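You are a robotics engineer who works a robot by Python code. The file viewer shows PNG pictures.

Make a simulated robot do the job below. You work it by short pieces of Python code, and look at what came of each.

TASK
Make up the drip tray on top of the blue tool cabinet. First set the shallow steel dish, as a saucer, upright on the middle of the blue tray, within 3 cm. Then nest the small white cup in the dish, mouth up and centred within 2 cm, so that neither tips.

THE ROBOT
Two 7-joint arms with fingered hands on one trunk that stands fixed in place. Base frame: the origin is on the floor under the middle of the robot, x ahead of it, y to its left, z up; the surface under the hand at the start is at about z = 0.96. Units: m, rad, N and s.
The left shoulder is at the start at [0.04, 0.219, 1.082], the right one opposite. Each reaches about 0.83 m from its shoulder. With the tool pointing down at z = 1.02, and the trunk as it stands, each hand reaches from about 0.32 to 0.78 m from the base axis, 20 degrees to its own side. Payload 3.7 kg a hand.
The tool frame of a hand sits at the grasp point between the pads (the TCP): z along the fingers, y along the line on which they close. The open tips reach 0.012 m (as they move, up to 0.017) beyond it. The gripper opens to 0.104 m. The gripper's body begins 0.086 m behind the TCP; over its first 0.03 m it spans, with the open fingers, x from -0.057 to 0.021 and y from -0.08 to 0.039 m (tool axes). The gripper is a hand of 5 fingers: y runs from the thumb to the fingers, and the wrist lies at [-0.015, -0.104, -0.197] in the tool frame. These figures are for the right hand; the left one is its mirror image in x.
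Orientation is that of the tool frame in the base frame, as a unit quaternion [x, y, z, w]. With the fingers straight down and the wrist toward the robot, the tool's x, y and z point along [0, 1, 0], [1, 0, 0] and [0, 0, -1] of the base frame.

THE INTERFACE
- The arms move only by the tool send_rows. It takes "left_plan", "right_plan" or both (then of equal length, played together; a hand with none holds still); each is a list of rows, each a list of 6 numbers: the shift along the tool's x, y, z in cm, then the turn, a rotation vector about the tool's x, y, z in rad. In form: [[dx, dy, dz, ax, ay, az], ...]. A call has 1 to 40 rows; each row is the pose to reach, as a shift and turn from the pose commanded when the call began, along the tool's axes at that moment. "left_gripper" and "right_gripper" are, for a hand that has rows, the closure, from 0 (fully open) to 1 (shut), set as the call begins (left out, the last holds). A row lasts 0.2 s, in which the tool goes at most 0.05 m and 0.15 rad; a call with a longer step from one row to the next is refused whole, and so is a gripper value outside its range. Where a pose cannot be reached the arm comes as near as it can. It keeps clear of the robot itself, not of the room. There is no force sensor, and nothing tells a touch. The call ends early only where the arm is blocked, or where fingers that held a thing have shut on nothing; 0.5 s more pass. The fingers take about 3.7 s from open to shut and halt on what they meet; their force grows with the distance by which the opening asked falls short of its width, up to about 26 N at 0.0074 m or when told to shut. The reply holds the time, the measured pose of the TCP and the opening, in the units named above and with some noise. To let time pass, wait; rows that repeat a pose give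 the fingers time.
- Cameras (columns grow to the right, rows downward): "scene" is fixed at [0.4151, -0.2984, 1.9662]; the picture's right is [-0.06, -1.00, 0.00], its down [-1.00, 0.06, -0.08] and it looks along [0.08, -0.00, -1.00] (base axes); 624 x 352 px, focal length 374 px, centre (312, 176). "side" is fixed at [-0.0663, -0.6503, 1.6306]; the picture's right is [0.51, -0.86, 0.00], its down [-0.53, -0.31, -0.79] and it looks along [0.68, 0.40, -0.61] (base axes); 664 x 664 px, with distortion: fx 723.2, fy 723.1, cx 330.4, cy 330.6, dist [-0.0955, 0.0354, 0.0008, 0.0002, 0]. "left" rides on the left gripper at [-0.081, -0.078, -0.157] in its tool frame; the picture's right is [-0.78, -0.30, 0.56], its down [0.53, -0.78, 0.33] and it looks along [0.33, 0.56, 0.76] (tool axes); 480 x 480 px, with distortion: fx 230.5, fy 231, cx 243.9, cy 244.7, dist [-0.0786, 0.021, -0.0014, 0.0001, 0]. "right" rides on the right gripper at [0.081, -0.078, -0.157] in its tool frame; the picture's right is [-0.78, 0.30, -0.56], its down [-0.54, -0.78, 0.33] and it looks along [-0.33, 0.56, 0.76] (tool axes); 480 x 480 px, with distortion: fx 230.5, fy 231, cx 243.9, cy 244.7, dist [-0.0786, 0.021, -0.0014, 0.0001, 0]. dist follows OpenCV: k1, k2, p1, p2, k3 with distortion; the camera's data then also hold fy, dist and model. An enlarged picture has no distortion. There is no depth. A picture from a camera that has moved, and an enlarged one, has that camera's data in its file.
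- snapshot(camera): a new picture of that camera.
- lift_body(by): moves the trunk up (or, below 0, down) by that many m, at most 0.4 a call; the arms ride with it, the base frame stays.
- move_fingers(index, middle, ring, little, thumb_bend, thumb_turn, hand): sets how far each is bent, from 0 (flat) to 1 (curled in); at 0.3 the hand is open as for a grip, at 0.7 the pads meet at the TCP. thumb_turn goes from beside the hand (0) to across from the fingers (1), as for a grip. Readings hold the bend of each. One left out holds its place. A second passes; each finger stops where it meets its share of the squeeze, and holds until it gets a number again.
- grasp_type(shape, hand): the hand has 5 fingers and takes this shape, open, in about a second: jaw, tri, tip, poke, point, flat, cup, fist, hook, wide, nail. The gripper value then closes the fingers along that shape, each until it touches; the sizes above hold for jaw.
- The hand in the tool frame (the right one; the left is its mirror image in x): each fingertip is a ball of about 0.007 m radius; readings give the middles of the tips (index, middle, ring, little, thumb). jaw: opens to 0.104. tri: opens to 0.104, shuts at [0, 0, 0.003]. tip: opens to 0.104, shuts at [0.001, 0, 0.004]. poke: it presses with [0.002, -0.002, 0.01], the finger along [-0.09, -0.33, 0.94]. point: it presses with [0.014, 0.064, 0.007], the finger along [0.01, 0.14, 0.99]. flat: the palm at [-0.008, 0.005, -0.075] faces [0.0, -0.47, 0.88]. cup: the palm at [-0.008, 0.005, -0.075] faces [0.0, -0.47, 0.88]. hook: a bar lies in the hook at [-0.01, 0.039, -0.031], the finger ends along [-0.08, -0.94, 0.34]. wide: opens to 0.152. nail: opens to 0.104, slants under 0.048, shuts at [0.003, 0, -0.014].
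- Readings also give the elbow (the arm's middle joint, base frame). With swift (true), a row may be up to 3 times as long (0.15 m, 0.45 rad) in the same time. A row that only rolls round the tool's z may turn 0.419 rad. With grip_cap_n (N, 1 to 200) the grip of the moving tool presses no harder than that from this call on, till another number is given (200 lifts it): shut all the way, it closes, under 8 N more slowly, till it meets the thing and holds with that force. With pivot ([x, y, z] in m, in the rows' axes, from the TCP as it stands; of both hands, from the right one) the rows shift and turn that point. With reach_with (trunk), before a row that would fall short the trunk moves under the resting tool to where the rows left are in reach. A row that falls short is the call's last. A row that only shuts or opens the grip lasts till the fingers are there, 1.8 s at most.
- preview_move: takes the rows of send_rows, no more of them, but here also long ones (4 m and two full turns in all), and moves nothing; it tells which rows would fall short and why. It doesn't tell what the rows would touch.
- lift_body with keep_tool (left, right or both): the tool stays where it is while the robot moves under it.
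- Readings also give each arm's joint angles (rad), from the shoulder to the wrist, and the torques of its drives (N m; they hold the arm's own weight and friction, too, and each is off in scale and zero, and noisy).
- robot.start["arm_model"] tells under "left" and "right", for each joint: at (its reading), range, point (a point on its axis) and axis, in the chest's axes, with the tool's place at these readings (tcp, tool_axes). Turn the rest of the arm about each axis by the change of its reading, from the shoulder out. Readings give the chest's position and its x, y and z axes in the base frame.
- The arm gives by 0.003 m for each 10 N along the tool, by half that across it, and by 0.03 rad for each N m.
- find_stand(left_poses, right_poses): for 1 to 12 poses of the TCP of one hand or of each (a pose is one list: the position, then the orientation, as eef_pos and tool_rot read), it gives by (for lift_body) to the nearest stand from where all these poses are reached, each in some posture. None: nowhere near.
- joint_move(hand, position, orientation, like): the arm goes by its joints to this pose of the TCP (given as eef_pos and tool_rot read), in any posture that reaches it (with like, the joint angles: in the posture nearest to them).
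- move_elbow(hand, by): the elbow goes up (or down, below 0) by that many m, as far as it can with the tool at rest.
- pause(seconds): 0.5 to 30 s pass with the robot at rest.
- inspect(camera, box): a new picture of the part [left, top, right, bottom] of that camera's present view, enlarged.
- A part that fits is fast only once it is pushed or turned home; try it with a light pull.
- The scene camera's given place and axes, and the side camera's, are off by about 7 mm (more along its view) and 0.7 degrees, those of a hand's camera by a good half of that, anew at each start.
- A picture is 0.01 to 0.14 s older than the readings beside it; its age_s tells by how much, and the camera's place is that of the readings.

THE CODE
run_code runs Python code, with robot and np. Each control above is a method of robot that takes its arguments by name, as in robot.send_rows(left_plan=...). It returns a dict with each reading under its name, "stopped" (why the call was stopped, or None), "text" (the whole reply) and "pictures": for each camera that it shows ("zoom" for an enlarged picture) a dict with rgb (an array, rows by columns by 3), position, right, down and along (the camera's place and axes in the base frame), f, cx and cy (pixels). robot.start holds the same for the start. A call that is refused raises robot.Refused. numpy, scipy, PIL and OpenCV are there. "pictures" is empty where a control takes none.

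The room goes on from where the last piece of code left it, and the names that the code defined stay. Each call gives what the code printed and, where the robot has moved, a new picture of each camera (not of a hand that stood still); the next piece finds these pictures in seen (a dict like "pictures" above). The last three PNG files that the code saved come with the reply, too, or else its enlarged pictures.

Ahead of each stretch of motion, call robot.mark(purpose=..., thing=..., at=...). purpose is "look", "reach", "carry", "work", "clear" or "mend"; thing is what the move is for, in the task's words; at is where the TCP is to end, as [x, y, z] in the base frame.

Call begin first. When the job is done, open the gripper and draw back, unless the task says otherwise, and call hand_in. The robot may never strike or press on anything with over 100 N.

Request:
begin()

```text
The code runs in /workdir/runs/start0.
t: 0.0
left_eef_pos: [0.4192, -0.0717, 1.1844]
left_tool_rot: [0.707, 0.707, 0.001, -0.001]
left_width: 0.1036
left_shape: jaw
left_bend: [0.3, 0.3, 0.3, 0.3, 0.3, 0.97]
left_fingertips: [[-0.0062, 0.0578, 0.003], [0.0109, 0.059, 0.0034], [0.0276, 0.0601, -0.0001], [0.0431, 0.0574, -0.0197], [0.0002, -0.0588, 0.0021]]
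left_joint angles: [2.224, 0.059, -1.333, 1.41, 1.539, -1.805, 1.347]
left_joint torques: [18.01, 4.52, 4.85, -1.52, -1.0, 0.16, 0.04]
left_elbow: [0.2897, 0.2181, 1.2773]
right_eef_pos: [0.2069, -0.2962, 1.2378]
right_tool_rot: [0.708, 0.707, 0.001, 0.0]
right_width: 0.1038
right_shape: jaw
right_bend: [0.3, 0.3, 0.3, 0.3, 0.3, 0.97]
right_fingertips: [[0.006, 0.0575, 0.0034], [-0.0116, 0.0585, 0.0037], [-0.0279, 0.0587, -0.0006], [-0.0425, 0.057, -0.0193], [0.0001, -0.0593, 0.0019]]
right_joint angles: [0.654, 2.241, 0.471, 1.974, 2.37, -1.662, 0.604]
right_joint torques: [-0.69, 6.47, 2.52, -5.2, -0.39, 0.64, -0.04]
right_elbow: [-0.0711, -0.4639, 1.2587]
trunk travel left (down, up): [-0.319, 0.152]
chest position: [0.0004, -0.0009, 1.082]
chest axes: [[1.0, 0.0, 0.0], [0.0, 1.0, 0.0018], [0.0, -0.0018, 1.0]]
at 0 s; pictures: scene, right, left, side
```

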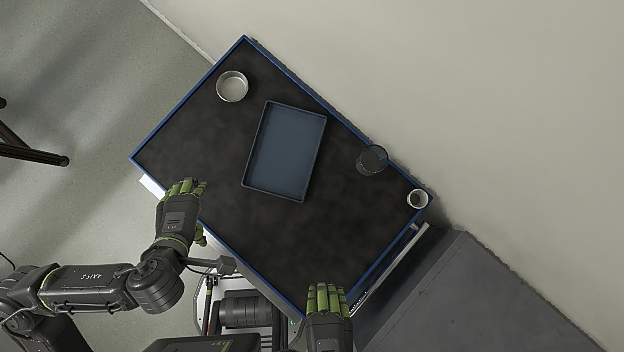

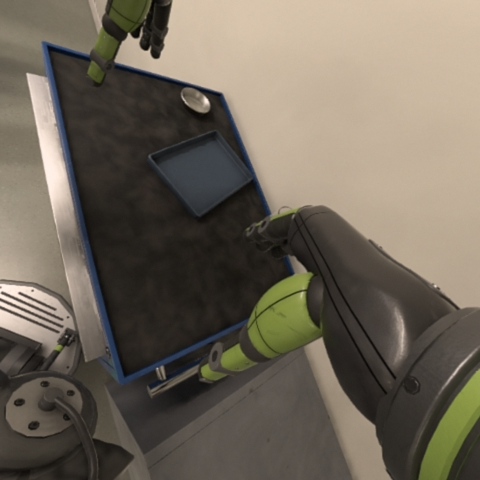

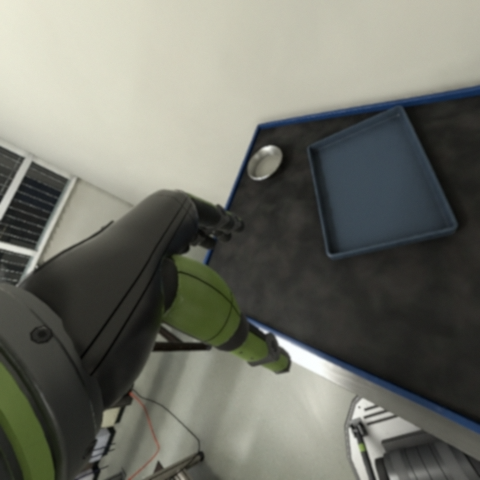

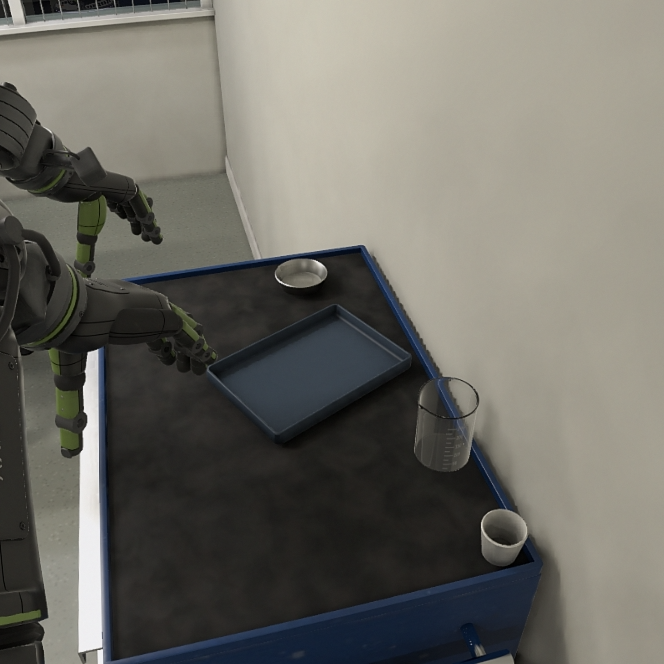

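```python
import numpy as np, cv2
from PIL import Image
S=robot.start
print(S.keys())
print(S['arm_model'])
for k,v in S['pictures'].items():
    print(k,{a:(b if a!='rgb' else b.shape) for a,b in v.items()})
Z={}
def zoom(cam,box,name):
    r=robot.inspect(camera=cam,box=box)
    p=r['pictures']['zoom']
    Z[name]=p
    Image.fromarray(p['rgb']).save(name+'.png')
    print(name,{a:(b if a!='rgb' else b.shape) for a,b in p.items()})
    return p
zoom('scene',[202,56,262,116],'sc_dish')
zoom('side',[261,235,341,315],'sd_dish')
zoom('side',[454,487,554,587],'sd_cup')
```

```text
dict_keys(['stopped', 'text', 't', 'left_eef_pos', 'left_tool_rot', 'left_width', 'left_shape', 'left_bend', 'left_fingertips', 'left_joint angles', 'left_joint torques', 'left_elbow', 'right_eef_pos', 'right_tool_rot', 'right_width', 'right_shape', 'right_bend', 'right_fingertips', 'right_joint angles', 'right_joint torques', 'right_elbow', 'trunk travel left (down, up)', 'chest position', 'chest axes', 'pictures', 'arm_model'])
{'left': {'at': [2.22337, 0.06004, -1.33396, 1.4097, 1.53921, -1.80554, 1.34739], 'range': [[-1.15192, 2.96706], [-0.40143, 2.56563], [-2.56563, 2.56563], [0.03491, 2.51327], [-2.86234, 2.86234], [-2.00713, 2.00713], [-3.00197, 3.00197]], 'point': [[0.0401, 0.1525, 0.0003], [0.0401, 0.221, 0.0002], [0.1155, 0.2269, 0.0579], [0.2897, 0.221, 0.1969], [0.3087, 0.1365, 0.2379], [0.3151, -0.0521, 0.3012], [0.3482, -0.0522, 0.2573]], 'axis': [[0.0, -1.0, 0.0018], [-0.6073, 0.0014, 0.7945], [-0.7931, -0.061, -0.6061], [0.6015, -0.2356, -0.7634], [-0.0323, 0.9476, -0.3178], [-0.7788, -0.2232, -0.5862], [-0.6018, 0.002, 0.7987]], 'slides': [False, False, False, False, False, False, False], 'tcp': [0.4195, -0.0676, 0.104], 'tool_axes': [[-0.0001, 1.0, -0.0025], [1.0, 0.0001, -0.0001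], [-0.0001, -0.0025, -1.0]]}, 'right': {'at': [0.6552, 2.241, 0.47141, 1.97362, 2.36963, -1.66208, 0.60406], 'range': [[-1.15192, 2.96706], [-0.40143, 2.56563], [-2.56563, 2.56563], [0.03491, 2.51327], [-2.86234, 2.86234], [-2.00713, 2.00713], [-3.00197, 3.00197]], 'point': [[0.0401, -0.1487, 0.0008], [0.0401, -0.2172, 0.001], [0.004, -0.2917, 0.048], [-0.0702, -0.4599, 0.1741], [-0.0172, -0.4189, 0.2426], [0.102, -0.3058, 0.3551], [0.1351, -0.3059, 0.3112]], 'axis': [[0.0, -1.0, 0.0018], [-0.7929, -0.0011, -0.6093], [-0.3785, -0.7829, 0.4939], [-0.7856, 0.5538, 0.2759], [0.5987, 0.5677, 0.565], [0.4539, -0.8217, 0.3447], [0.6027, -0.0019, -0.798]], 'slides': [False, False, False, False, False, False, False], 'tcp': [0.2066, -0.2913, 0.1579], 'tool_axes': [[-0.0008, 1.0, -0.003], [1.0, 0.0008, 0.0011], [0.0011, -0.003, -1.0]]}}
scene {'position': array([ 0.4151, -0.2984,  1.9662]), 'right': array([-0.0567, -0.9984,  0.    ]), 'down': array([-0.9951,  0.0565, -0.0816]), 'along': array([ 0.0814, -0.0046, -0.9967]), 'f': 373.5, 'cx': 312.0, 'cy': 176.0, 'age_s': 0.052, 'rgb': (352, 624, 3)}
right {'position': array([ 0.1277, -0.2141,  1.3952]), 'right': array([ 0.2959, -0.7757,  0.5575]), 'down': array([-0.7762, -0.5353, -0.3329]), 'along': array([ 0.5567, -0.3342, -0.7606]), 'f': 230.5, 'cx': 243.9, 'cy': 244.7, 'fy': 231.0, 'dist': array([-0.0786,  0.021 , -0.0014,  0.0001,  0.    ]), 'model': 'radial', 'age_s': 0.017, 'rgb': (480, 480, 3)}
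left {'position': array([ 0.3418, -0.1529,  1.3413]), 'right': array([-0.296 , -0.775 , -0.5583]), 'down': array([-0.7771,  0.5353, -0.3311]), 'along': array([ 0.5556,  0.3358, -0.7607]), 'f': 230.5, 'cx': 243.9, 'cy': 244.7, 'fy': 231.0, 'dist': array([-0.0786,  0.021 , -0.0014,  0.0001,  0.    ]), 'model': 'radial', 'age_s': 0.042, 'rgb': (480, 480, 3)}
side {'position': array([-0.0663, -0.6503,  1.6306]), 'right': array([ 0.5108, -0.8597,  0.    ]), 'down': array([-0.526 , -0.3125, -0.791 ]), 'along': array([ 0.68  ,  0.4041, -0.6118]), 'f': 723.2, 'cx': 330.4, 'cy': 330.6, 'fy': 723.1, 'dist': array([-0.0955,  0.0354,  0.0008,  0.0002,  0.    ]), 'model': 'radial', 'age_s': 0.045, 'rgb': (664, 664, 3)}
sc_dish {'position': array([ 0.4151, -0.2984,  1.9662]), 'right': array([-0.0567, -0.9984,  0.    ]), 'down': array([-0.9951,  0.0565, -0.0816]), 'along': array([ 0.0814, -0.0046, -0.9967]), 'f': 2191.0, 'cx': 781.3, 'cy': 704.0, 'age_s': 0.052, 'rgb': (352, 624, 3)}
sd_dish {'position': array([-0.0663, -0.6503,  1.6306]), 'right': array([ 0.5108, -0.8597,  0.    ]), 'down': array([-0.526 , -0.3125, -0.791 ]), 'along': array([ 0.68  ,  0.4041, -0.6118]), 'f': 5979.7, 'cx': 575.7, 'cy': 793.1, 'age_s': 0.045, 'rgb': (664, 664, 3)}
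sd_cup {'position': array([-0.0663, -0.6503,  1.6306]), 'right': array([ 0.5108, -0.8597,  0.    ]), 'down': array([-0.526 , -0.3125, -0.791 ]), 'along': array([ 0.68  ,  0.4041, -0.6118]), 'f': 4621.3, 'cx': -794.0, 'cy': -1006.0, 'age_s': 0.045, 'rgb': (664, 664, 3)}
at 0 s; pictures: sc_dish.png, sd_dish.png, sd_cup.png
```

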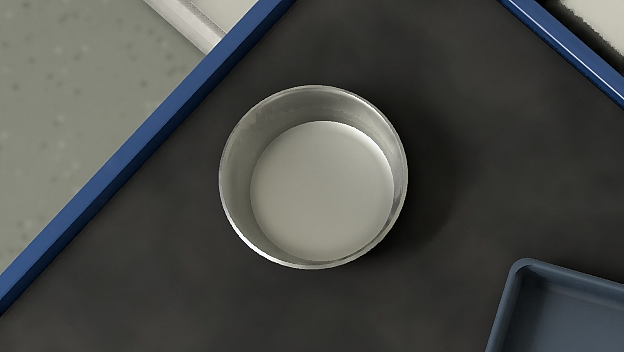

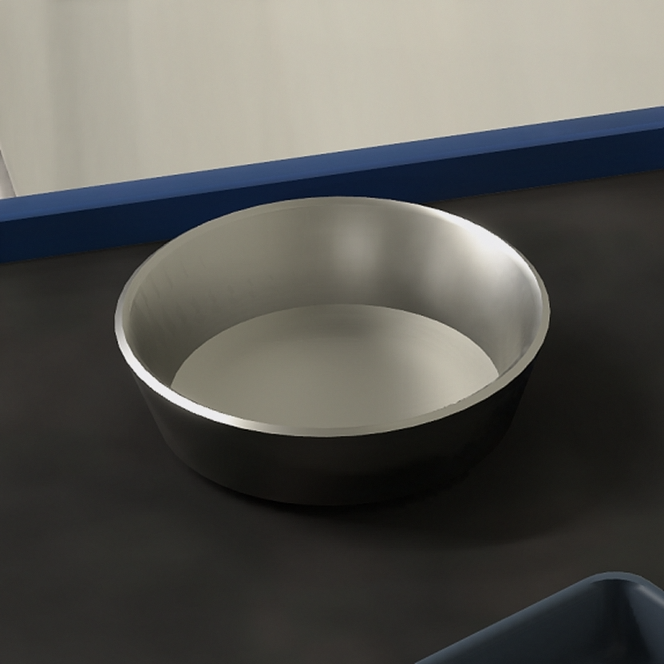

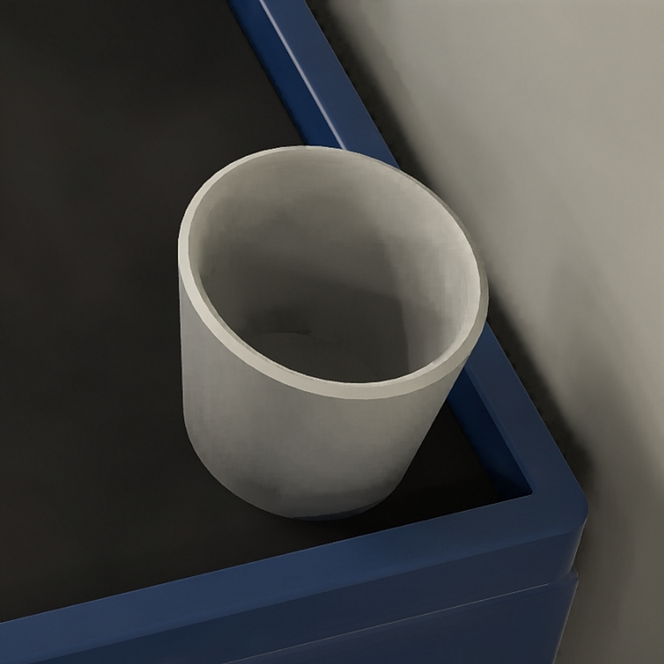

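```python
zoom('scene',[388,168,448,228],'sc_cup')
zoom('scene',[224,92,344,212],'sc_tray')
zoom('side',[195,255,425,485],'sd_tray')
```

```text
sc_cup {'position': array([ 0.4151, -0.2984,  1.9662]), 'right': array([-0.0567, -0.9984,  0.    ]), 'down': array([-0.9951,  0.0565, -0.0816]), 'along': array([ 0.0814, -0.0046, -0.9967]), 'f': 2191.0, 'cx': -309.9, 'cy': 46.9, 'age_s': 0.052, 'rgb': (352, 624, 3)}
sc_tray {'position': array([ 0.4151, -0.2984,  1.9662]), 'right': array([-0.0567, -0.9984,  0.    ]), 'down': array([-0.9951,  0.0565, -0.0816]), 'along': array([ 0.0814, -0.0046, -0.9967]), 'f': 1095.5, 'cx': 394.1, 'cy': 246.4, 'age_s': 0.052, 'rgb': (352, 624, 3)}
sd_tray {'position': array([-0.0663, -0.6503,  1.6306]), 'right': array([ 0.5108, -0.8597,  0.    ]), 'down': array([-0.526 , -0.3125, -0.791 ]), 'along': array([ 0.68  ,  0.4041, -0.6118]), 'f': 2074.2, 'cx': 391.2, 'cy': 217.9, 'age_s': 0.045, 'rgb': (664, 664, 3)}
at 0 s; pictures: sc_cup.png, sc_tray.png, sd_tray.png
```

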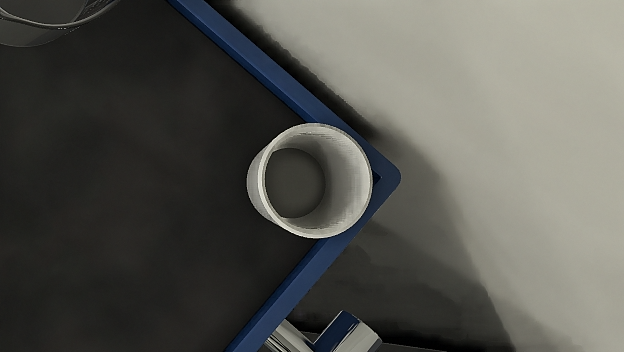

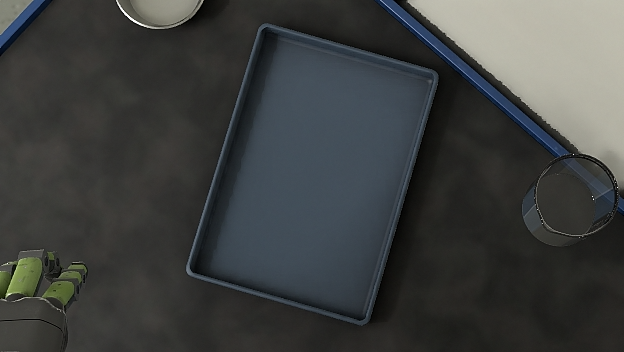

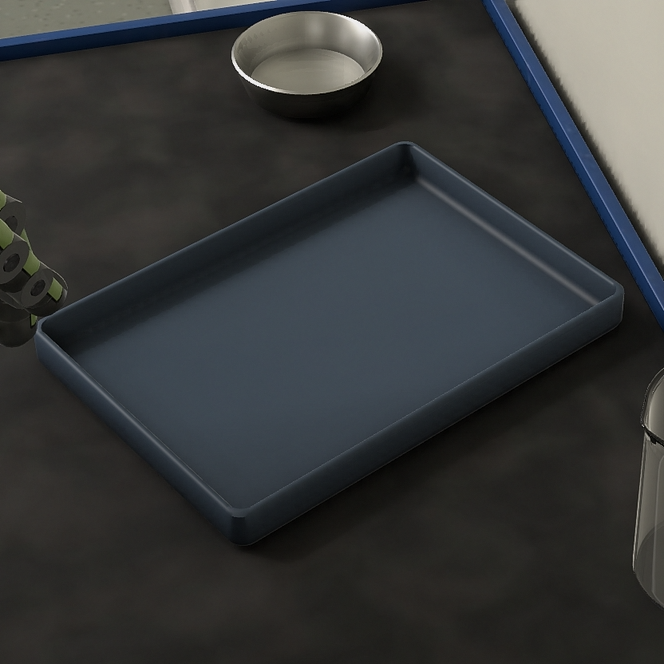

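```python
def ray(p,u,v):
    f=p['f']; fy=p.get('fy',f)
    x=(u-p['cx'])/f; y=(v-p['cy'])/fy
    if 'dist' in p:
        K=np.array([[f,0,p['cx']],[0,fy,p['cy']],[0,0,1]])
        x,y=cv2.undistortPoints(np.array([[[u,v]]],float),K,np.array(p['dist']))[0,0]
    d=np.array(p['right'])*x+np.array(p['down'])*y+np.array(p['along'])
    return np.array(p['position']),d/np.linalg.norm(d)
def onz(p,u,v,z):
    o,d=ray(p,u,v); return o+d*(z-o[2])/d[2]
def tri(*obs):
    A=np.zeros((3,3));b=np.zeros(3);R=[]
    for p,u,v in obs:
        o,d=ray(p,u,v);M=np.eye(3)-np.outer(d,d);A+=M;b+=M@o;R.append((o,M))
    X=np.linalg.solve(A,b)
    return X,[float(np.linalg.norm(M@(X-o))) for o,M in R]
def proj(p,X):
    X=np.atleast_2d(X)-np.array(p['position'])
    c=np.stack([X@np.array(p['right']),X@np.array(p['down']),X@np.array(p['along'])],1)
    f=p['f']; fy=p.get('fy',f)
    if 'dist' in p:
        K=np.array([[f,0,p['cx']],[0,fy,p['cy']],[0,0,1]])
        return cv2.projectPoints(c,np.zeros(3),np.zeros(3),K,np.array(p['dist']))[0][:,0]
    return np.stack([p['cx']+f*c[:,0]/c[:,2],p['cy']+fy*c[:,1]/c[:,2]],1)
np.set_printoptions(precision=4,suppress=True)
print('dish',tri((Z['sc_dish'],313.5,177),(Z['sd_dish'],332,315)))
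print('cup',tri((Z['sc_cup'],315,181),(Z['sd_cup'],333,272)))
for a,b in [((264,23),(408,141)),((440,72),(627,290)),((368,326),(238,518)),((185,274),(34,323))]:
    print('tray',tri((Z['sc_tray'],*a),(Z['sd_tray'],*b)))
print('cab corner',tri((Z['sc_cup'],381,177),(Z['sd_cup'],533,493)))
zoom('left',[235,132,295,192],'l_dish')
zoom('left',[295,95,465,265],'l_tray')
zoom('right',[135,75,285,225],'r_tray')
```

```text
dish (array([ 0.7492, -0.1065,  0.9911]), [0.00333804577666472, 0.0033380457766647035])
cup (array([ 0.4196, -0.5699,  1.0177]), [0.0008309899135927502, 0.0008309899135928929])
tray (array([ 0.7066, -0.1984,  0.9894]), [0.0025436510091472915, 0.002543651009147318])
tray (array([ 0.6508, -0.3544,  0.9929]), [0.0013888614439873056, 0.0013888614439875634])
tray (array([ 0.427 , -0.2784,  0.9955]), [0.003111360553001496, 0.0031113605530014893])
tray (array([ 0.4841, -0.1203,  0.9925]), [0.005772120227756993, 0.005772120227757115])
cab corner (array([ 0.4198, -0.6082,  0.9866]), [0.00073900919548387, 0.000739009195483886])
l_dish {'position': array([ 0.3418, -0.1529,  1.3413]), 'right': array([-0.296 , -0.775 , -0.5583]), 'down': array([-0.7771,  0.5353, -0.3311]), 'along': array([ 0.5556,  0.3358, -0.7607]), 'f': 1788.4, 'cx': 72.7, 'cy': 889.2, 'age_s': 0.042, 'rgb': (480, 480, 3)}
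l_tray {'position': array([ 0.3418, -0.1529,  1.3413]), 'right': array([-0.296 , -0.775 , -0.5583]), 'down': array([-0.7771,  0.5353, -0.3311]), 'along': array([ 0.5556,  0.3358, -0.7607]), 'f': 594.5, 'cx': -132.5, 'cy': 417.9, 'age_s': 0.042, 'rgb': (480, 480, 3)}
r_tray {'position': array([ 0.1277, -0.2141,  1.3952]), 'right': array([ 0.2959, -0.7757,  0.5575]), 'down': array([-0.7762, -0.5353, -0.3329]), 'along': array([ 0.5567, -0.3342, -0.7606]), 'f': 699.6, 'cx': 348.8, 'cy': 539.5, 'age_s': 0.017, 'rgb': (480, 480, 3)}
at 0 s; pictures: l_dish.png, l_tray.png, r_tray.png
```

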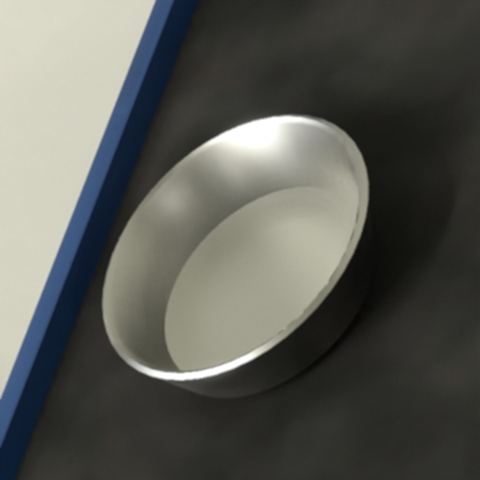

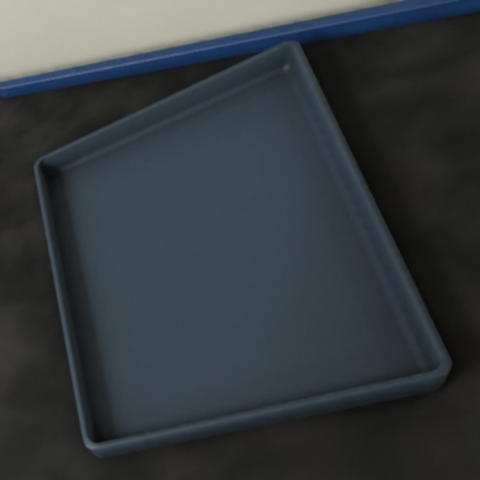

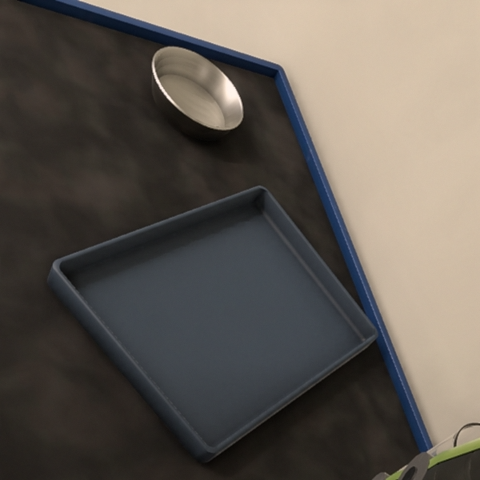

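```python
def zc(cam,u,v,h,name):
    W,H={'scene':(624,352),'side':(664,664),'left':(480,480),'right':(480,480)}[cam]
    l=max(0,min(W-2*h,u-h)); t=max(0,min(H-2*h,v-h))
    r=robot.inspect(camera=cam,box=[int(l),int(t),int(l+2*h),int(t+2*h)])
    Z[name]=r['pictures']['zoom']; return Z[name]
def sheet(names,fn,cols=2,grid=True):
    ims=[Z[n]['rgb'].copy() for n in names]
    H=max(i.shape[0] for i in ims);W=max(i.shape[1] for i in ims)
    rows=(len(ims)+cols-1)//cols
    out=np.zeros((H*rows,W*cols,3),np.uint8)
    for k,i in enumerate(ims):
        i=np.ascontiguousarray(i)
        cv2.putText(i,names[k],(5,15),0,0.5,(255,255,0),1)
        out[(k//cols)*H:(k//cols)*H+i.shape[0],(k%cols)*W:(k%cols)*W+i.shape[1]]=i
    Image.fromarray(out).save(fn)
zc('scene',245,38,30,'sc_A');zc('scene',132,158,30,'sc_B');zc('scene',372,160,30,'sc_beak');zc('scene',328,300,30,'sc_rh')
sheet(['sc_A','sc_B','sc_beak','sc_rh'],'s1.png')
zc('side',362,250,55,'sd_A');zc('side',446,424,60,'sd_beak')
sheet(['sd_A','sd_beak'],'s2.png')
zc('left',259,126,35,'l_A');zc('right',222,94,35,'r_A');zc('right',46,44,35,'r_B');zc('right',122,378,35,'r_C')
sheet(['l_A','r_A','r_B','r_C'],'s3.png')
```

```text
at 0 s; pictures: s1.png, s2.png, s3.png
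```

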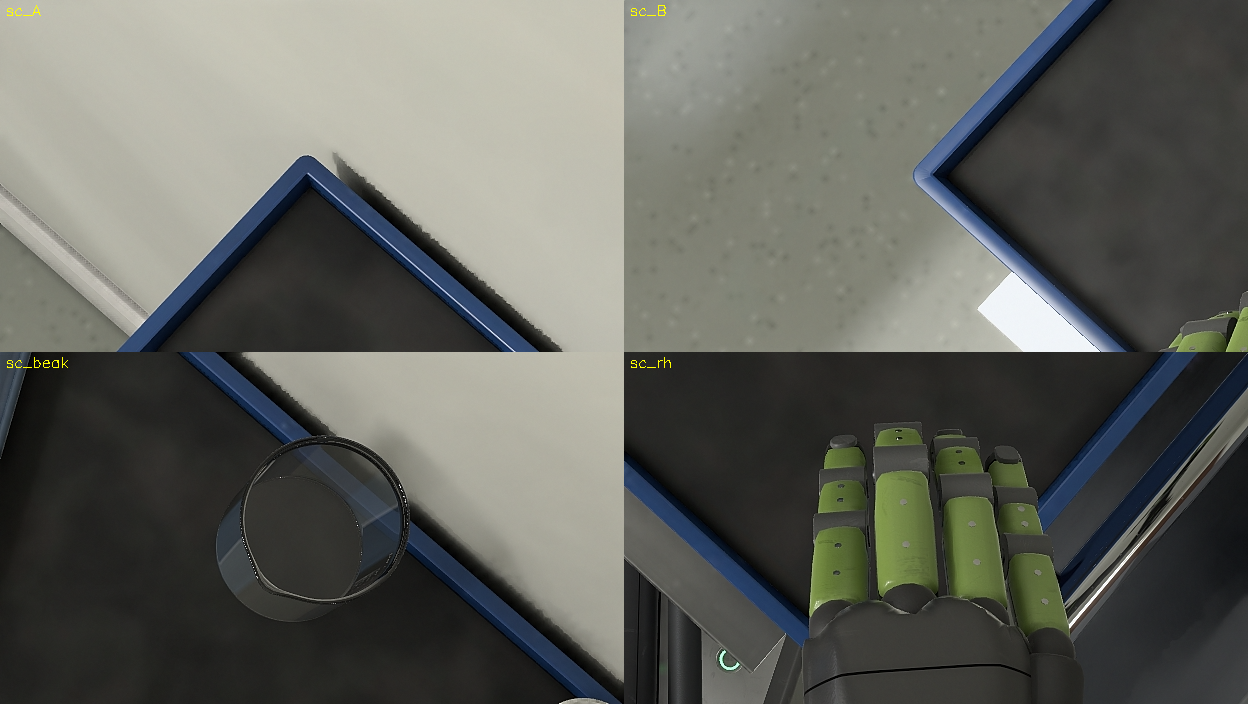

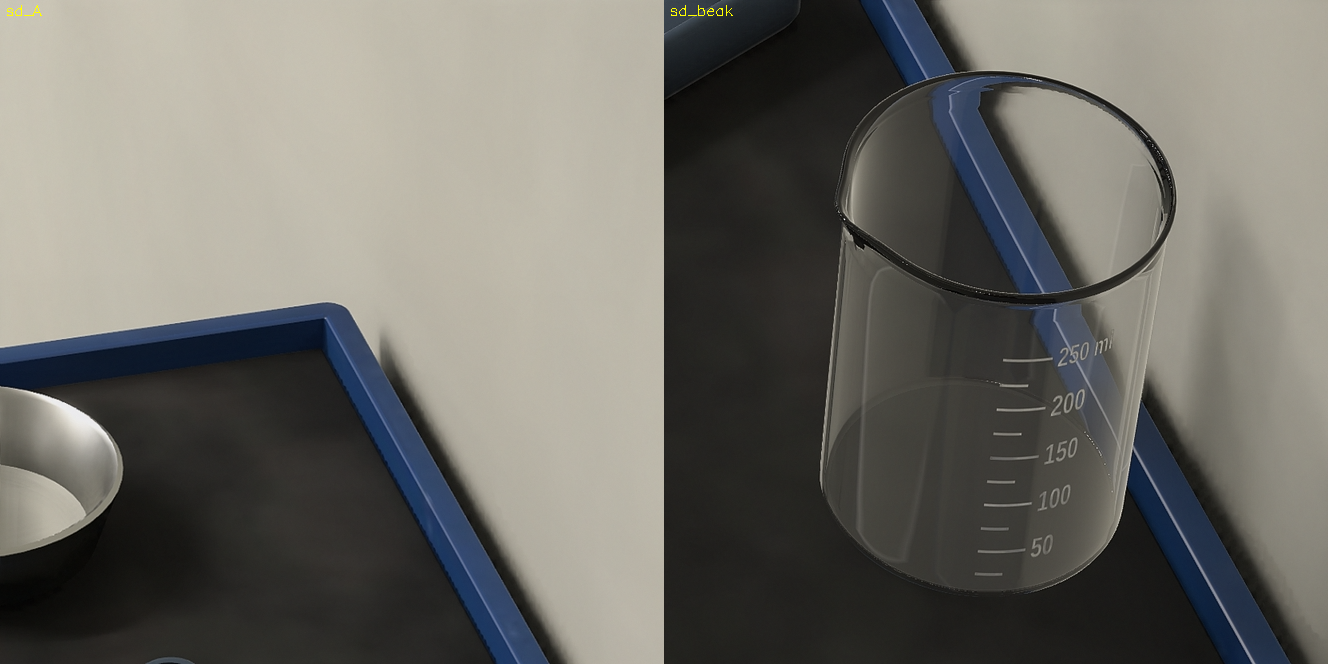

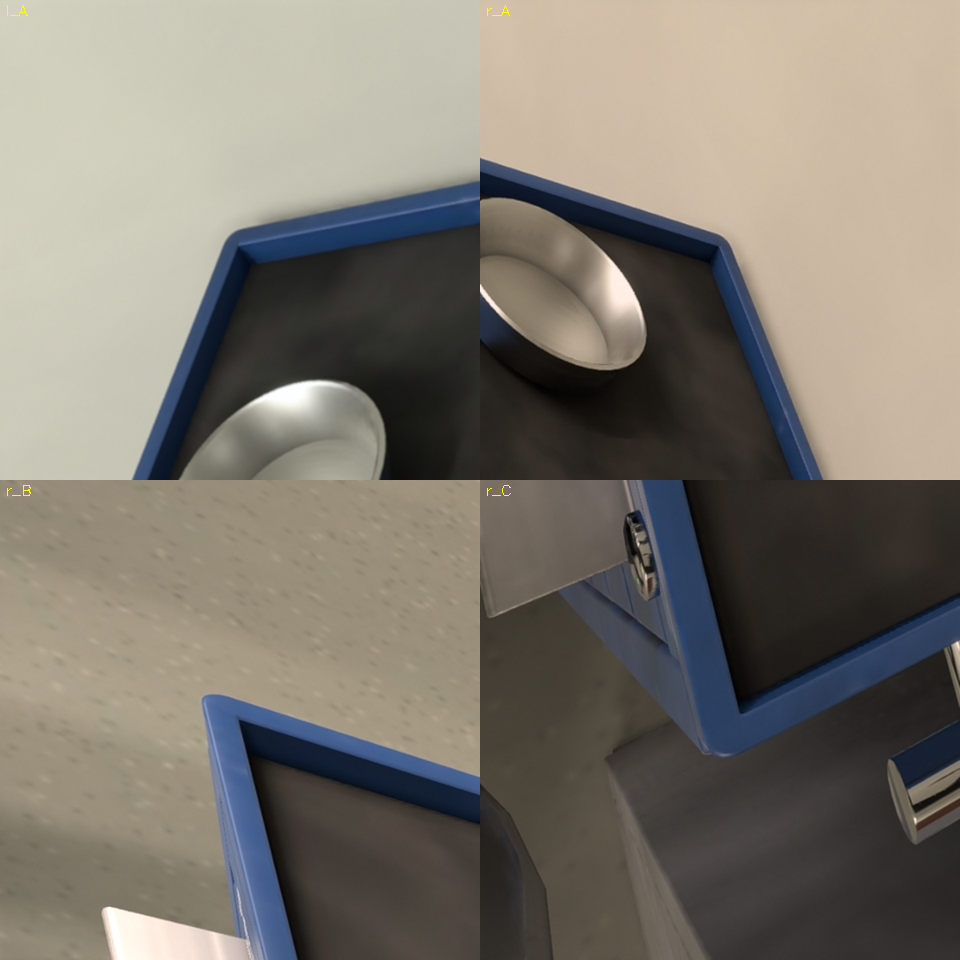

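```python
from scipy.optimize import least_squares
from scipy.spatial.transform import Rotation as Rot
def camof(n):
    return {'sc':'scene','sd':'side','l':'left','r':'right'}[n.split('_')[0]]
CAMS=['scene','side','left','right']
def adj(p,c):
    # correction in the camera's own axes
    M=np.stack([p['right'],p['down'],p['along']],1)
    M2=M@Rot.from_rotvec(c[3:]).as_matrix()
    q=dict(p);q['position']=np.array(p['position'])+M@c[:3]
    q['right'],q['down'],q['along']=M2.T
    return q
P0=dict(cabx=0.52,caby=-0.25,cabth=0.82,cabL=0.65,cabW=0.42,cabz=0.975,topz=0.96,
 trx=0.567,try_=-0.238,trth=-0.33,trL=0.24,trW=0.17,trz=0.985,
 dx=0.75,dy=-0.106,dz=0.985,dr=0.043, cx=0.42,cy=-0.57,cz=1.015,cr=0.025, bx=0.53,by=-0.46,bz=1.055,br=0.035)
def rect(x,y,th,L,W,z,sl,sw):
    return np.array([x+sl*L/2*np.cos(th)-sw*W/2*np.sin(th),y+sl*L/2*np.sin(th)+sw*W/2*np.cos(th),z])
def cab(P,sl,sw,z=None): return rect(P['cabx'],P['caby'],P['cabth'],P['cabL'],P['cabW'],P['cabz'] if z is None else z,sl,sw)
def tray(P,sl,sw): return rect(P['trx'],P['try_'],P['trth'],P['trL'],P['trW'],P['trz'],sl,sw)
PT={'A':lambda P:cab(P,1,-1),'B':lambda P:cab(P,1,1),'C':lambda P:cab(P,-1,1),'D':lambda P:cab(P,-1,-1),
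    'Af':lambda P:cab(P,1,-1,P['topz']),'Bf':lambda P:cab(P,1,1,P['topz']),
    't1':lambda P:tray(P,1,1),'t2':lambda P:tray(P,1,-1),'t3':lambda P:tray(P,-1,-1),'t4':lambda P:tray(P,-1,1)}
OBS=[('A','sc_A',308,173,1.5),('A','sd_A',327,318,2),('A','l_A',240,247,2),('A','r_A',717-480,247,2),
 ('Af','sc_A',312,186,1.5),('Af','sd_A',323,350,2),('Af','l_A',252,264,2),('Af','r_A',710-480,263,2),
 ('B','sc_B',932-624,175,1.5),('B','r_B',240,721-480,2),('Bf','sc_B',947-624,177,1.5),('Bf','r_B',250,756-480,3),
 ('C','r_C',740-480,713-480,2),('D','sc_cup',381,177,1.5),('D','sd_cup',533,493,2),
 ('t1','sc_tray',264,25,2),('t1','sd_tray',408,143,4),('t1','l_tray',38,162,3),('t1','r_tray',262,187,3),
 ('t2','sc_tray',436,73,2),('t2','sd_tray',621,289,4),('t2','l_tray',295,43,3),('t2','r_tray',376,337,3),
 ('t3','sc_tray',366,322,2),('t3','sd_tray',238,513,4),('t3','l_tray',447,371,3),('t3','r_tray',211,451,3),
 ('t4','sc_tray',189,272,2),('t4','sd_tray',40,323,4),('t4','l_tray',90,446,3),('t4','r_tray',56,263,3)]
CIRC={'dish':lambda P:(P['dx'],P['dy'],P['dz'],P['dr']),'cup':lambda P:(P['cx'],P['cy'],P['cz'],P['cr']),'beak':lambda P:(P['bx'],P['by'],P['bz'],P['br'])}
# bounding boxes of rims (left,top,right,bottom)
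COB=[('dish','sc_dish',(219,85,408,269),1),('dish','sd_dish',(114,196,550,436),1.5),('dish','l_dish',(102,115,369,381),1.5),('dish','r_tray',(152,46,243,131),1),
 ('cup','sc_cup',(257,123,373,238),1),('cup','sd_cup',(178,146,489,399),1.5),
 ('beak','sc_beak',(239,435-352,410,604-352),3),('beak','sd_beak',(838-664,70,1177-664,305),5)]
ang=np.linspace(0,2*np.pi,361)
def circ(x,y,z,r): return np.stack([x+r*np.cos(ang),y+r*np.sin(ang),z+0*ang],1)
def solve(P0,extra=None):
    keys=list(P0)
    def un(x):
        return dict(zip(keys,x[:len(keys)])),{c:x[len(keys)+6*i:len(keys)+6*i+6] for i,c in enumerate(CAMS)}
    def res(x):
        P,C=un(x);r=[]
        for k,n,u,v,s in OBS:
            r+=list((proj(adj(Z[n],C[camof(n)]),PT[k](P))[0]-[u,v])/s)
        for k,n,bb,s in COB:
            q=proj(adj(Z[n],C[camof(n)]),circ(*CIRC[k](P)))
            e=(np.r_[q.min(0),q.max(0)]-np.array(bb,float))/s
            r+=list(e[np.isfinite(e)])
        for c in CAMS:
            k=1 if c in('scene','side') else 0.55
            r+=list(C[c]/(k*np.array([.004,.004,.007,.007,.007,.007])))
        r.append((P['topz']-0.96)/0.005)
        if extra: r+=extra(P,C)
        return np.array(r)
    x0=np.r_[[P0[k] for k in keys],np.zeros(24)]
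    s=least_squares(res,x0,x_scale=0.01)
    P,C=un(s.x); cov=np.linalg.inv(s.jac.T@s.jac); sd=np.sqrt(np.diag(cov))
    print('cost',2*s.cost,len(s.fun))
    for i,k in enumerate(keys): print(k,round(P[k],4),'+-',round(sd[i],4),end=' | ')
    print();print(C)
    return P,C,s
P,C,s=solve(P0)
print(s.fun.round(1))
for k in 'ABCD': print(k,PT[k](P))
```

```text
cost 43.82045272312583 119
cabx 0.5001 +- 0.0026 | caby -0.221 +- 0.0019 | cabth 0.783 +- 0.0025 | cabL 0.6637 +- 0.0042 | cabW 0.4437 +- 0.0028 | cabz 0.9706 +- 0.0032 | topz 0.9598 +- 0.0033 | trx 0.5705 +- 0.003 | try_ -0.2377 +- 0.0019 | trth -0.3443 +- 0.0042 | trL 0.2328 +- 0.0019 | trW 0.1636 +- 0.0015 | trz 0.9825 +- 0.0033 | dx 0.7523 +- 0.0039 | dy -0.1082 +- 0.0022 | dz 0.9855 +- 0.0032 | dr 0.0431 +- 0.0003 | cx 0.4216 +- 0.0024 | cy -0.573 +- 0.0026 | cz 1.0033 +- 0.0031 | cr 0.025 +- 0.0002 | bx 0.5255 +- 0.0028 | by -0.4584 +- 0.0022 | bz 1.0549 +- 0.0031 | br 0.0358 +- 0.0005 | 
{'scene': array([-0.0009,  0.0025,  0.0081,  0.0061,  0.0031,  0.0064]), 'side': array([-0.0002,  0.0038, -0.0106, -0.0015, -0.0003,  0.0073]), 'left': array([-0.0014,  0.0028,  0.0054, -0.0043, -0.0011, -0.0001]), 'right': array([ 0.0044, -0.0016,  0.0013,  0.0026,  0.0042,  0.0008])}
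[-0.4  0.4 -1.   0.1 -0.3 -0.9  1.1  0.1 -0.3 -1.3  0.6 -0.2  0.6  0.5
 -0.5  1.1  1.6 -0.4  0.3 -0.2 -0.9  0.4 -1.6 -0.   0.3 -0.3  0.   0.3
 -0.2  0.2 -0.1  0.2 -0.3 -0.2  0.1 -0.   0.6  0.3  0.4  0.8  0.3  0.5
 -0.5 -0.3  0.4 -1.1 -0.4 -0.1  0.4  0.1 -0.  -0.   0.2 -0.2 -0.1 -0.6
 -0.7  0.4 -0.2  0.2 -0.   0.6 -0.1 -0.2  0.3  0.4  0.  -0.   0.3 -0.1
  0.3  0.2 -0.4  0.3  0.1  0.8  0.3 -1.1  0.5 -0.  -0.6  0.1 -0.1 -0.3
  0.1  0.3 -0.4 -0.1 -0.1  0.5  0.3  0.5  0.2 -0.5 -0.2  0.6  1.2  0.9
  0.4  0.9 -0.   1.  -1.5 -0.2 -0.   1.  -0.6  1.3  1.4 -1.1 -0.3 -0.
  2.  -0.7  0.3  0.7  1.1  0.2 -0. ]
A [ 0.8918 -0.1441  0.9706]
B [0.5789 0.1704 0.9706]
C [ 0.1084 -0.2978  0.9706]
D [ 0.4214 -0.6123  0.9706]
at 0 s; pictures: none, as the robot has not moved
```

```python
zc('side',243,205,60,'sd_wall');zc('scene',178,32,32,'sc_wall');zc('scene',455,232,35,'sc_wall2');zc('side',222,60,60,'sd_wall2')
sheet(['sd_wall','sd_wall2'],'s1.png');sheet(['sc_wall','sc_wall2'],'s2.png')
def A(n): return adj(Z[n],C[camof(n)])
def draw(n,curves,im=None):
    im=np.ascontiguousarray(Z[n]['rgb'].copy()) if im is None else im
    for c in curves:
        q=proj(A(n),c)
        cv2.polylines(im,[np.round(q*16).astype(np.int32)],False,(255,0,0),1,cv2.LINE_AA,4)
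    return im
cs=[circ(P['cx'],P['cy'],P['cz'],P['cr']),circ(P['cx'],P['cy'],0.96,0.016),circ(P['cx'],P['cy'],0.968,0.022)]
a=draw('sd_cup',cs);b=draw('sc_cup',cs)
o=np.zeros((664,664+624,3),np.uint8);o[:,:664]=a;o[:352,664:]=b
Image.fromarray(o).save('s3.png')
```

```text
at 0 s; pictures: s1.png, s2.png, s3.png
```

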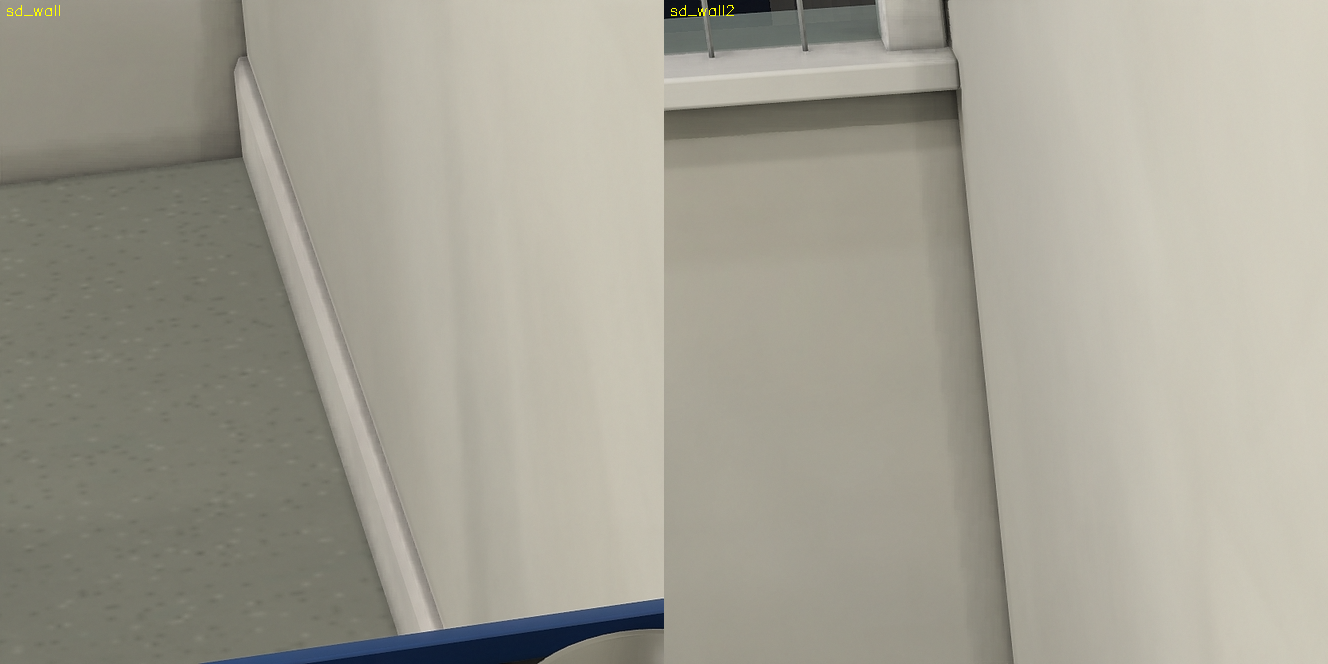

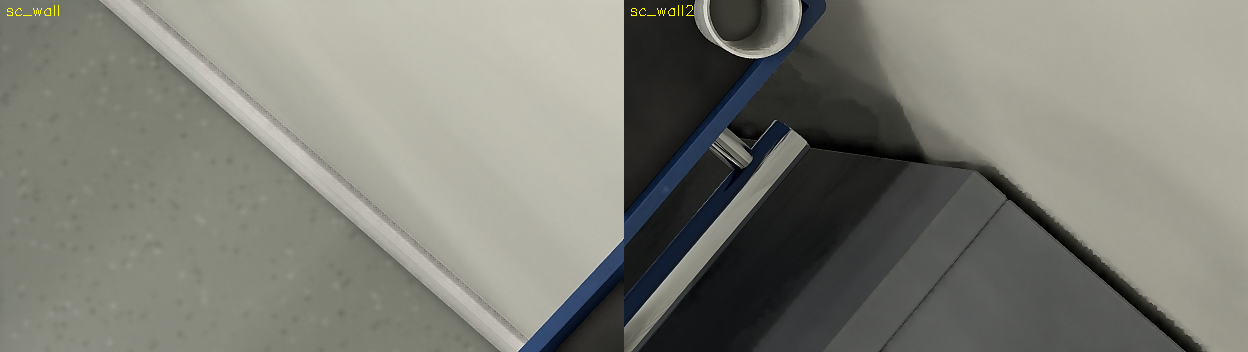

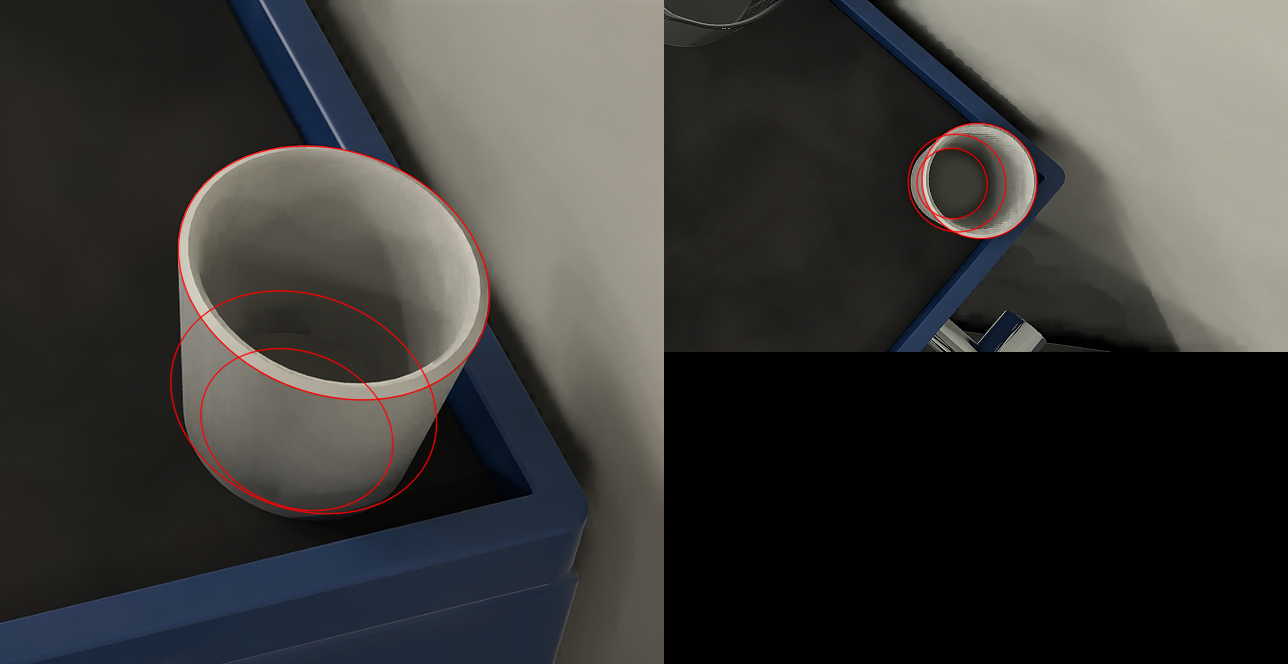

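```python
th=P['cabth'];ua=np.array([np.cos(th),np.sin(th),0]);nw=np.array([-np.sin(th),np.cos(th),0]);D=PT['D'](P)
for n,pts in [('sd_wall',[(242,157),(398,633)]),('sc_wall',[(101,1),(503,350)])]:
    for u,v in pts:
        X=onz(A(n),u,v,0);print(n,X,(X-D)@nw,(X-D)@ua)
for h in(0.08,0.1,0.12):
  for n,pts in [('sd_wall',[(246,57),(443,628)]),('sc_wall',[(136,0),(531,340)])]:
    for u,v in pts:
        X=onz(A(n),u,v,h);print(h,n,round((X-D)@nw,3),round((X-D)@ua,3))
AM=S['arm_model']
def fk(side,q,chest):
    m=AM[side];pts=np.array(m['point']);ax=np.array(m['axis']);ax=ax/np.linalg.norm(ax,axis=1)[:,None]
    R=np.eye(3);t=np.zeros(3);out=[]
    for i in range(7):
        out.append(R@pts[i]+t)
        Ri=Rot.from_rotvec(ax[i]*(q[i]-m['at'][i])).as_matrix()
        t=t+R@(pts[i]-Ri@pts[i]);R=R@Ri
    cp,ca=chest
    ca=np.array(ca).T
    return cp+ca@(R@np.array(m['tcp'])+t),ca@R@np.array(m['tool_axes']).T,cp+np.array(out)@ca.T
chest=(np.array(S['chest position']),S['chest axes'])
for sd in('left','right'):
    print(fk(sd,S[sd+'_joint angles'],chest),S[sd+'_eef_pos'])
R0=np.array([[0,1,0],[1,0,0],[0,0,-1.]]).T
def ori(yaw,pitch=0,roll=0):
    # yaw: heading of tool y; pitch>0: fingers point outward; roll>0: wrist leans to tool -x
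    return Rot.from_euler('z',yaw,degrees=True).as_matrix()@R0@Rot.from_euler('x',-pitch,degrees=True).as_matrix()@Rot.from_euler('y',roll,degrees=True).as_matrix()
def pose(p,R): return [float(v) for v in p]+[float(v) for v in Rot.from_matrix(R).as_quat()]
for y,p_,r_ in [(9,0,0),(9,4,0),(9,8,0),(20,0,0),(20,4,0),(30,4,10),(35,0,15),(40,0,20),(30,0,10),(20,8,0)]:
    r=robot.find_stand(right_poses=[pose([P['dx'],P['dy'],0.978],ori(y,p_,r_))])
    print(y,p_,r_,r['text'])
```

```text
sd_wall [2.6145 1.565  0.    ] -0.003727959376379615 3.090381398726602
sd_wall [1.9977 0.9492 0.    ] -0.005104241315513224 2.2188501006642185
sc_wall [1.6104 0.5687 0.    ] -0.0016071508467261802 1.6758232589480138
sc_wall [1.2268 0.1833 0.    ] -0.0041970315174434236 1.1321314713982267
0.08 sd_wall -0.021 3.134
0.08 sd_wall -0.023 2.09
0.08 sc_wall -0.015 1.592
0.08 sc_wall -0.019 1.082
0.1 sd_wall -0.017 3.088
0.1 sd_wall -0.018 2.058
0.1 sc_wall -0.013 1.577
0.1 sc_wall -0.017 1.072
0.12 sd_wall -0.012 3.043
0.12 sd_wall -0.014 2.026
0.12 sc_wall -0.01 1.563
0.12 sc_wall -0.014 1.063
(array([ 0.4194, -0.0693,  1.1862]), array([[ 0.0021,  1.    ,  0.001 ],
       [ 1.    , -0.0021, -0.0008],
       [-0.0008,  0.001 , -1.    ]]), array([[ 0.0405,  0.1516,  1.0826],
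       [ 0.0405,  0.2201,  1.0826],
       [ 0.1159,  0.2258,  1.1404],
       [ 0.29  ,  0.2194,  1.2795],
       [ 0.3088,  0.1348,  1.3203],
       [ 0.3148, -0.0539,  1.3833],
       [ 0.348 , -0.054 ,  1.3394]])) [0.4192, -0.0717, 1.1844]
(array([ 0.2072, -0.2924,  1.239 ]), array([[-0.001 ,  1.    , -0.0008],
       [ 1.    ,  0.001 , -0.0011],
       [-0.0011, -0.0008, -1.    ]]), array([[ 0.0405, -0.1496,  1.0825],
       [ 0.0405, -0.2181,  1.0826],
       [ 0.0045, -0.2927,  1.1295],
       [-0.0696, -0.4611,  1.2554],
       [-0.0165, -0.4202,  1.3239],
       [ 0.1029, -0.3073,  1.4364],
       [ 0.136 , -0.3073,  1.3924]])) [0.2069, -0.2962, 1.2378]
9 0 0 by: None
9 4 0 by: None
9 8 0 by: None
20 0 0 by: None
20 4 0 by: None
30 4 10 by: None
35 0 15 by: None
40 0 20 by: None
30 0 10 by: None
20 8 0 by: None
at 0 s; pictures: scene, side
```

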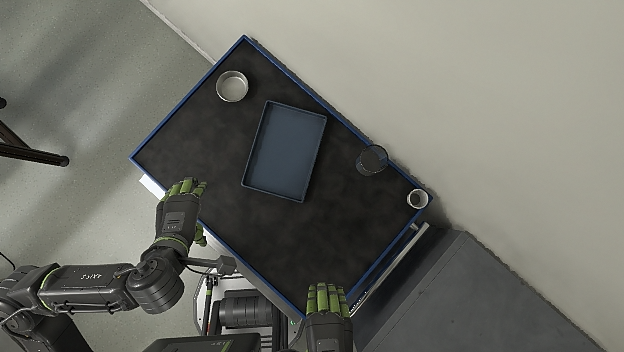

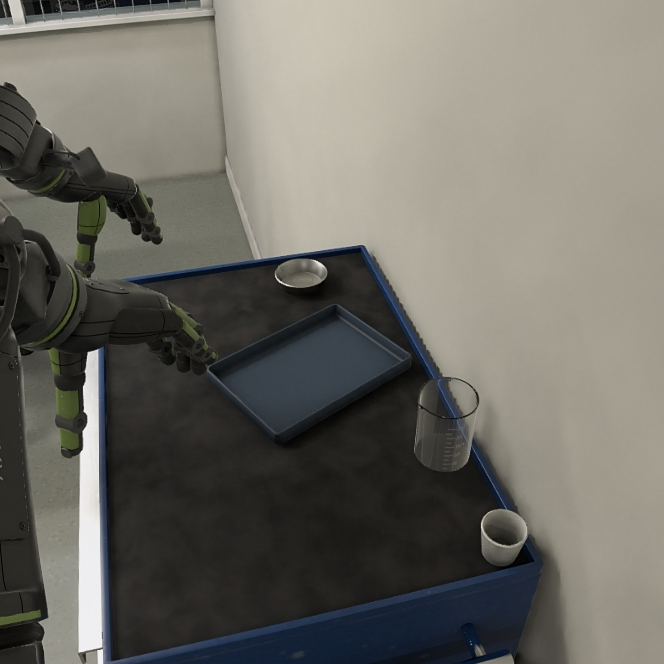

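```python
def cur(r,sd): return np.array(r[sd+'_eef_pos']),Rot.from_quat(r[sd+'_tool_rot']).as_matrix()
def row(p0,R0_,p,R):
    return [float(v) for v in np.r_[R0_.T@(np.array(p)-p0)*100,Rot.from_matrix(R0_.T@R).as_rotvec()]]
shR=np.array([0.0405,-0.2205,1.0826]);shL=np.array([0.0405,0.2185,1.0826])
wR=np.array([-0.015,-0.104,-0.197])
pd=np.array([P['dx'],P['dy'],0.978])
print(robot.find_stand(right_poses=[pose([0.57,-0.238,0.98],ori(0))])['text'])
for y,p_,r_ in [(9,0,0),(17,0,0),(17,5,0),(17,10,0),(17,15,0),(17,20,0),(17,25,0),(17,30,0),(17,40,0),(40,0,20),(50,0,30)]:
    R=ori(y,p_,r_);w=pd+R@wR
    r=robot.find_stand(right_poses=[pose(pd,R)])
    print(y,p_,r_,r['text'],w,np.linalg.norm(w-shR).round(4),np.linalg.norm((w-shR)[:2]).round(4))
p0,Rr=cur(S,'right')
for y,p_,r_ in [(17,0,0),(17,8,0),(17,15,0)]:
    R=ori(y,p_,r_)
    r=robot.preview_move(right_plan=[row(p0,Rr,[0.55,-0.3,1.12],ori(0)),row(p0,Rr,pd+[-0.02,0,0.05],R),row(p0,Rr,pd,R)])
    print(r['text'])
```

```text
by: 0.0
9 0 0 by: None [ 0.6519 -0.1393  1.175 ] 0.6237 0.6168
17 0 0 by: None [ 0.6572 -0.153   1.175 ] 0.6273 0.6204
17 5 0 by: None [ 0.6412 -0.1579  1.1652] 0.6096 0.6039
17 10 0 by: None [ 0.626  -0.1625  1.1539] 0.5927 0.5884
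17 15 0 by: 0.0 [ 0.6119 -0.1668  1.1414] 0.5769 0.5739
17 20 0 by: 0.0 [ 0.5988 -0.1708  1.1275] 0.5623 0.5605
17 25 0 by: 0.0 [ 0.5869 -0.1745  1.1126] 0.5492 0.5484
17 30 0 by: 0.0 [ 0.5764 -0.1777  1.0966] 0.5377 0.5376
17 40 0 by: 0.0 [ 0.5594 -0.1829  1.0621] 0.5207 0.5203
40 0 20 by: None [ 0.725  -0.2375  1.158 ] 0.6889 0.6847
50 0 30 by: None [ 0.7709 -0.2596  1.1411] 0.7337 0.7314
right hand would fall short: row 2, 3 (row 2: joint 1, 2 at its end (1 is at the shoulder); short by 0.141 m and 0.157 rad; no clear posture reaches the last pose from here; it does with the tool turned by [0.157, -0.506, 0.0] rad about the base axes; with reach_with the robot looks for a place from which the rows are in reach)
right fingertips at the last pose, as now bent (base frame): [[0.805, -0.083, 0.975], [0.811, -0.099, 0.974], [0.816, -0.115, 0.978], [0.819, -0.13, 0.997], [0.695, -0.123, 0.976]]
right hand would fall short: row 2, 3 (row 2: joint 1, 2 at its end (1 is at the shoulder); short by 0.121 m and 0.14 rad; another posture of the arm reaches the last pose; with reach_with the robot looks for a place from which the rows are in reach)
right fingertips at the last pose, as now bent (base frame): [[0.805, -0.083, 0.983], [0.811, -0.099, 0.983], [0.816, -0.115, 0.987], [0.816, -0.131, 1.005], [0.696, -0.123, 0.968]]
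right hand would fall short: row 2, 3 (row 2: joint 1, 2 at its end (1 is at the shoulder); short by 0.1 m and 0.14 rad; another posture of the arm reaches the last pose; with reach_with the robot looks for a place from which the rows are in reach)
right fingertips at the last pose, as now bent (base frame): [[0.804, -0.083, 0.99], [0.81, -0.099, 0.99], [0.814, -0.116, 0.994], [0.812, -0.132, 1.011], [0.698, -0.122, 0.961]]
at 0 s; pictures: scene, side
```

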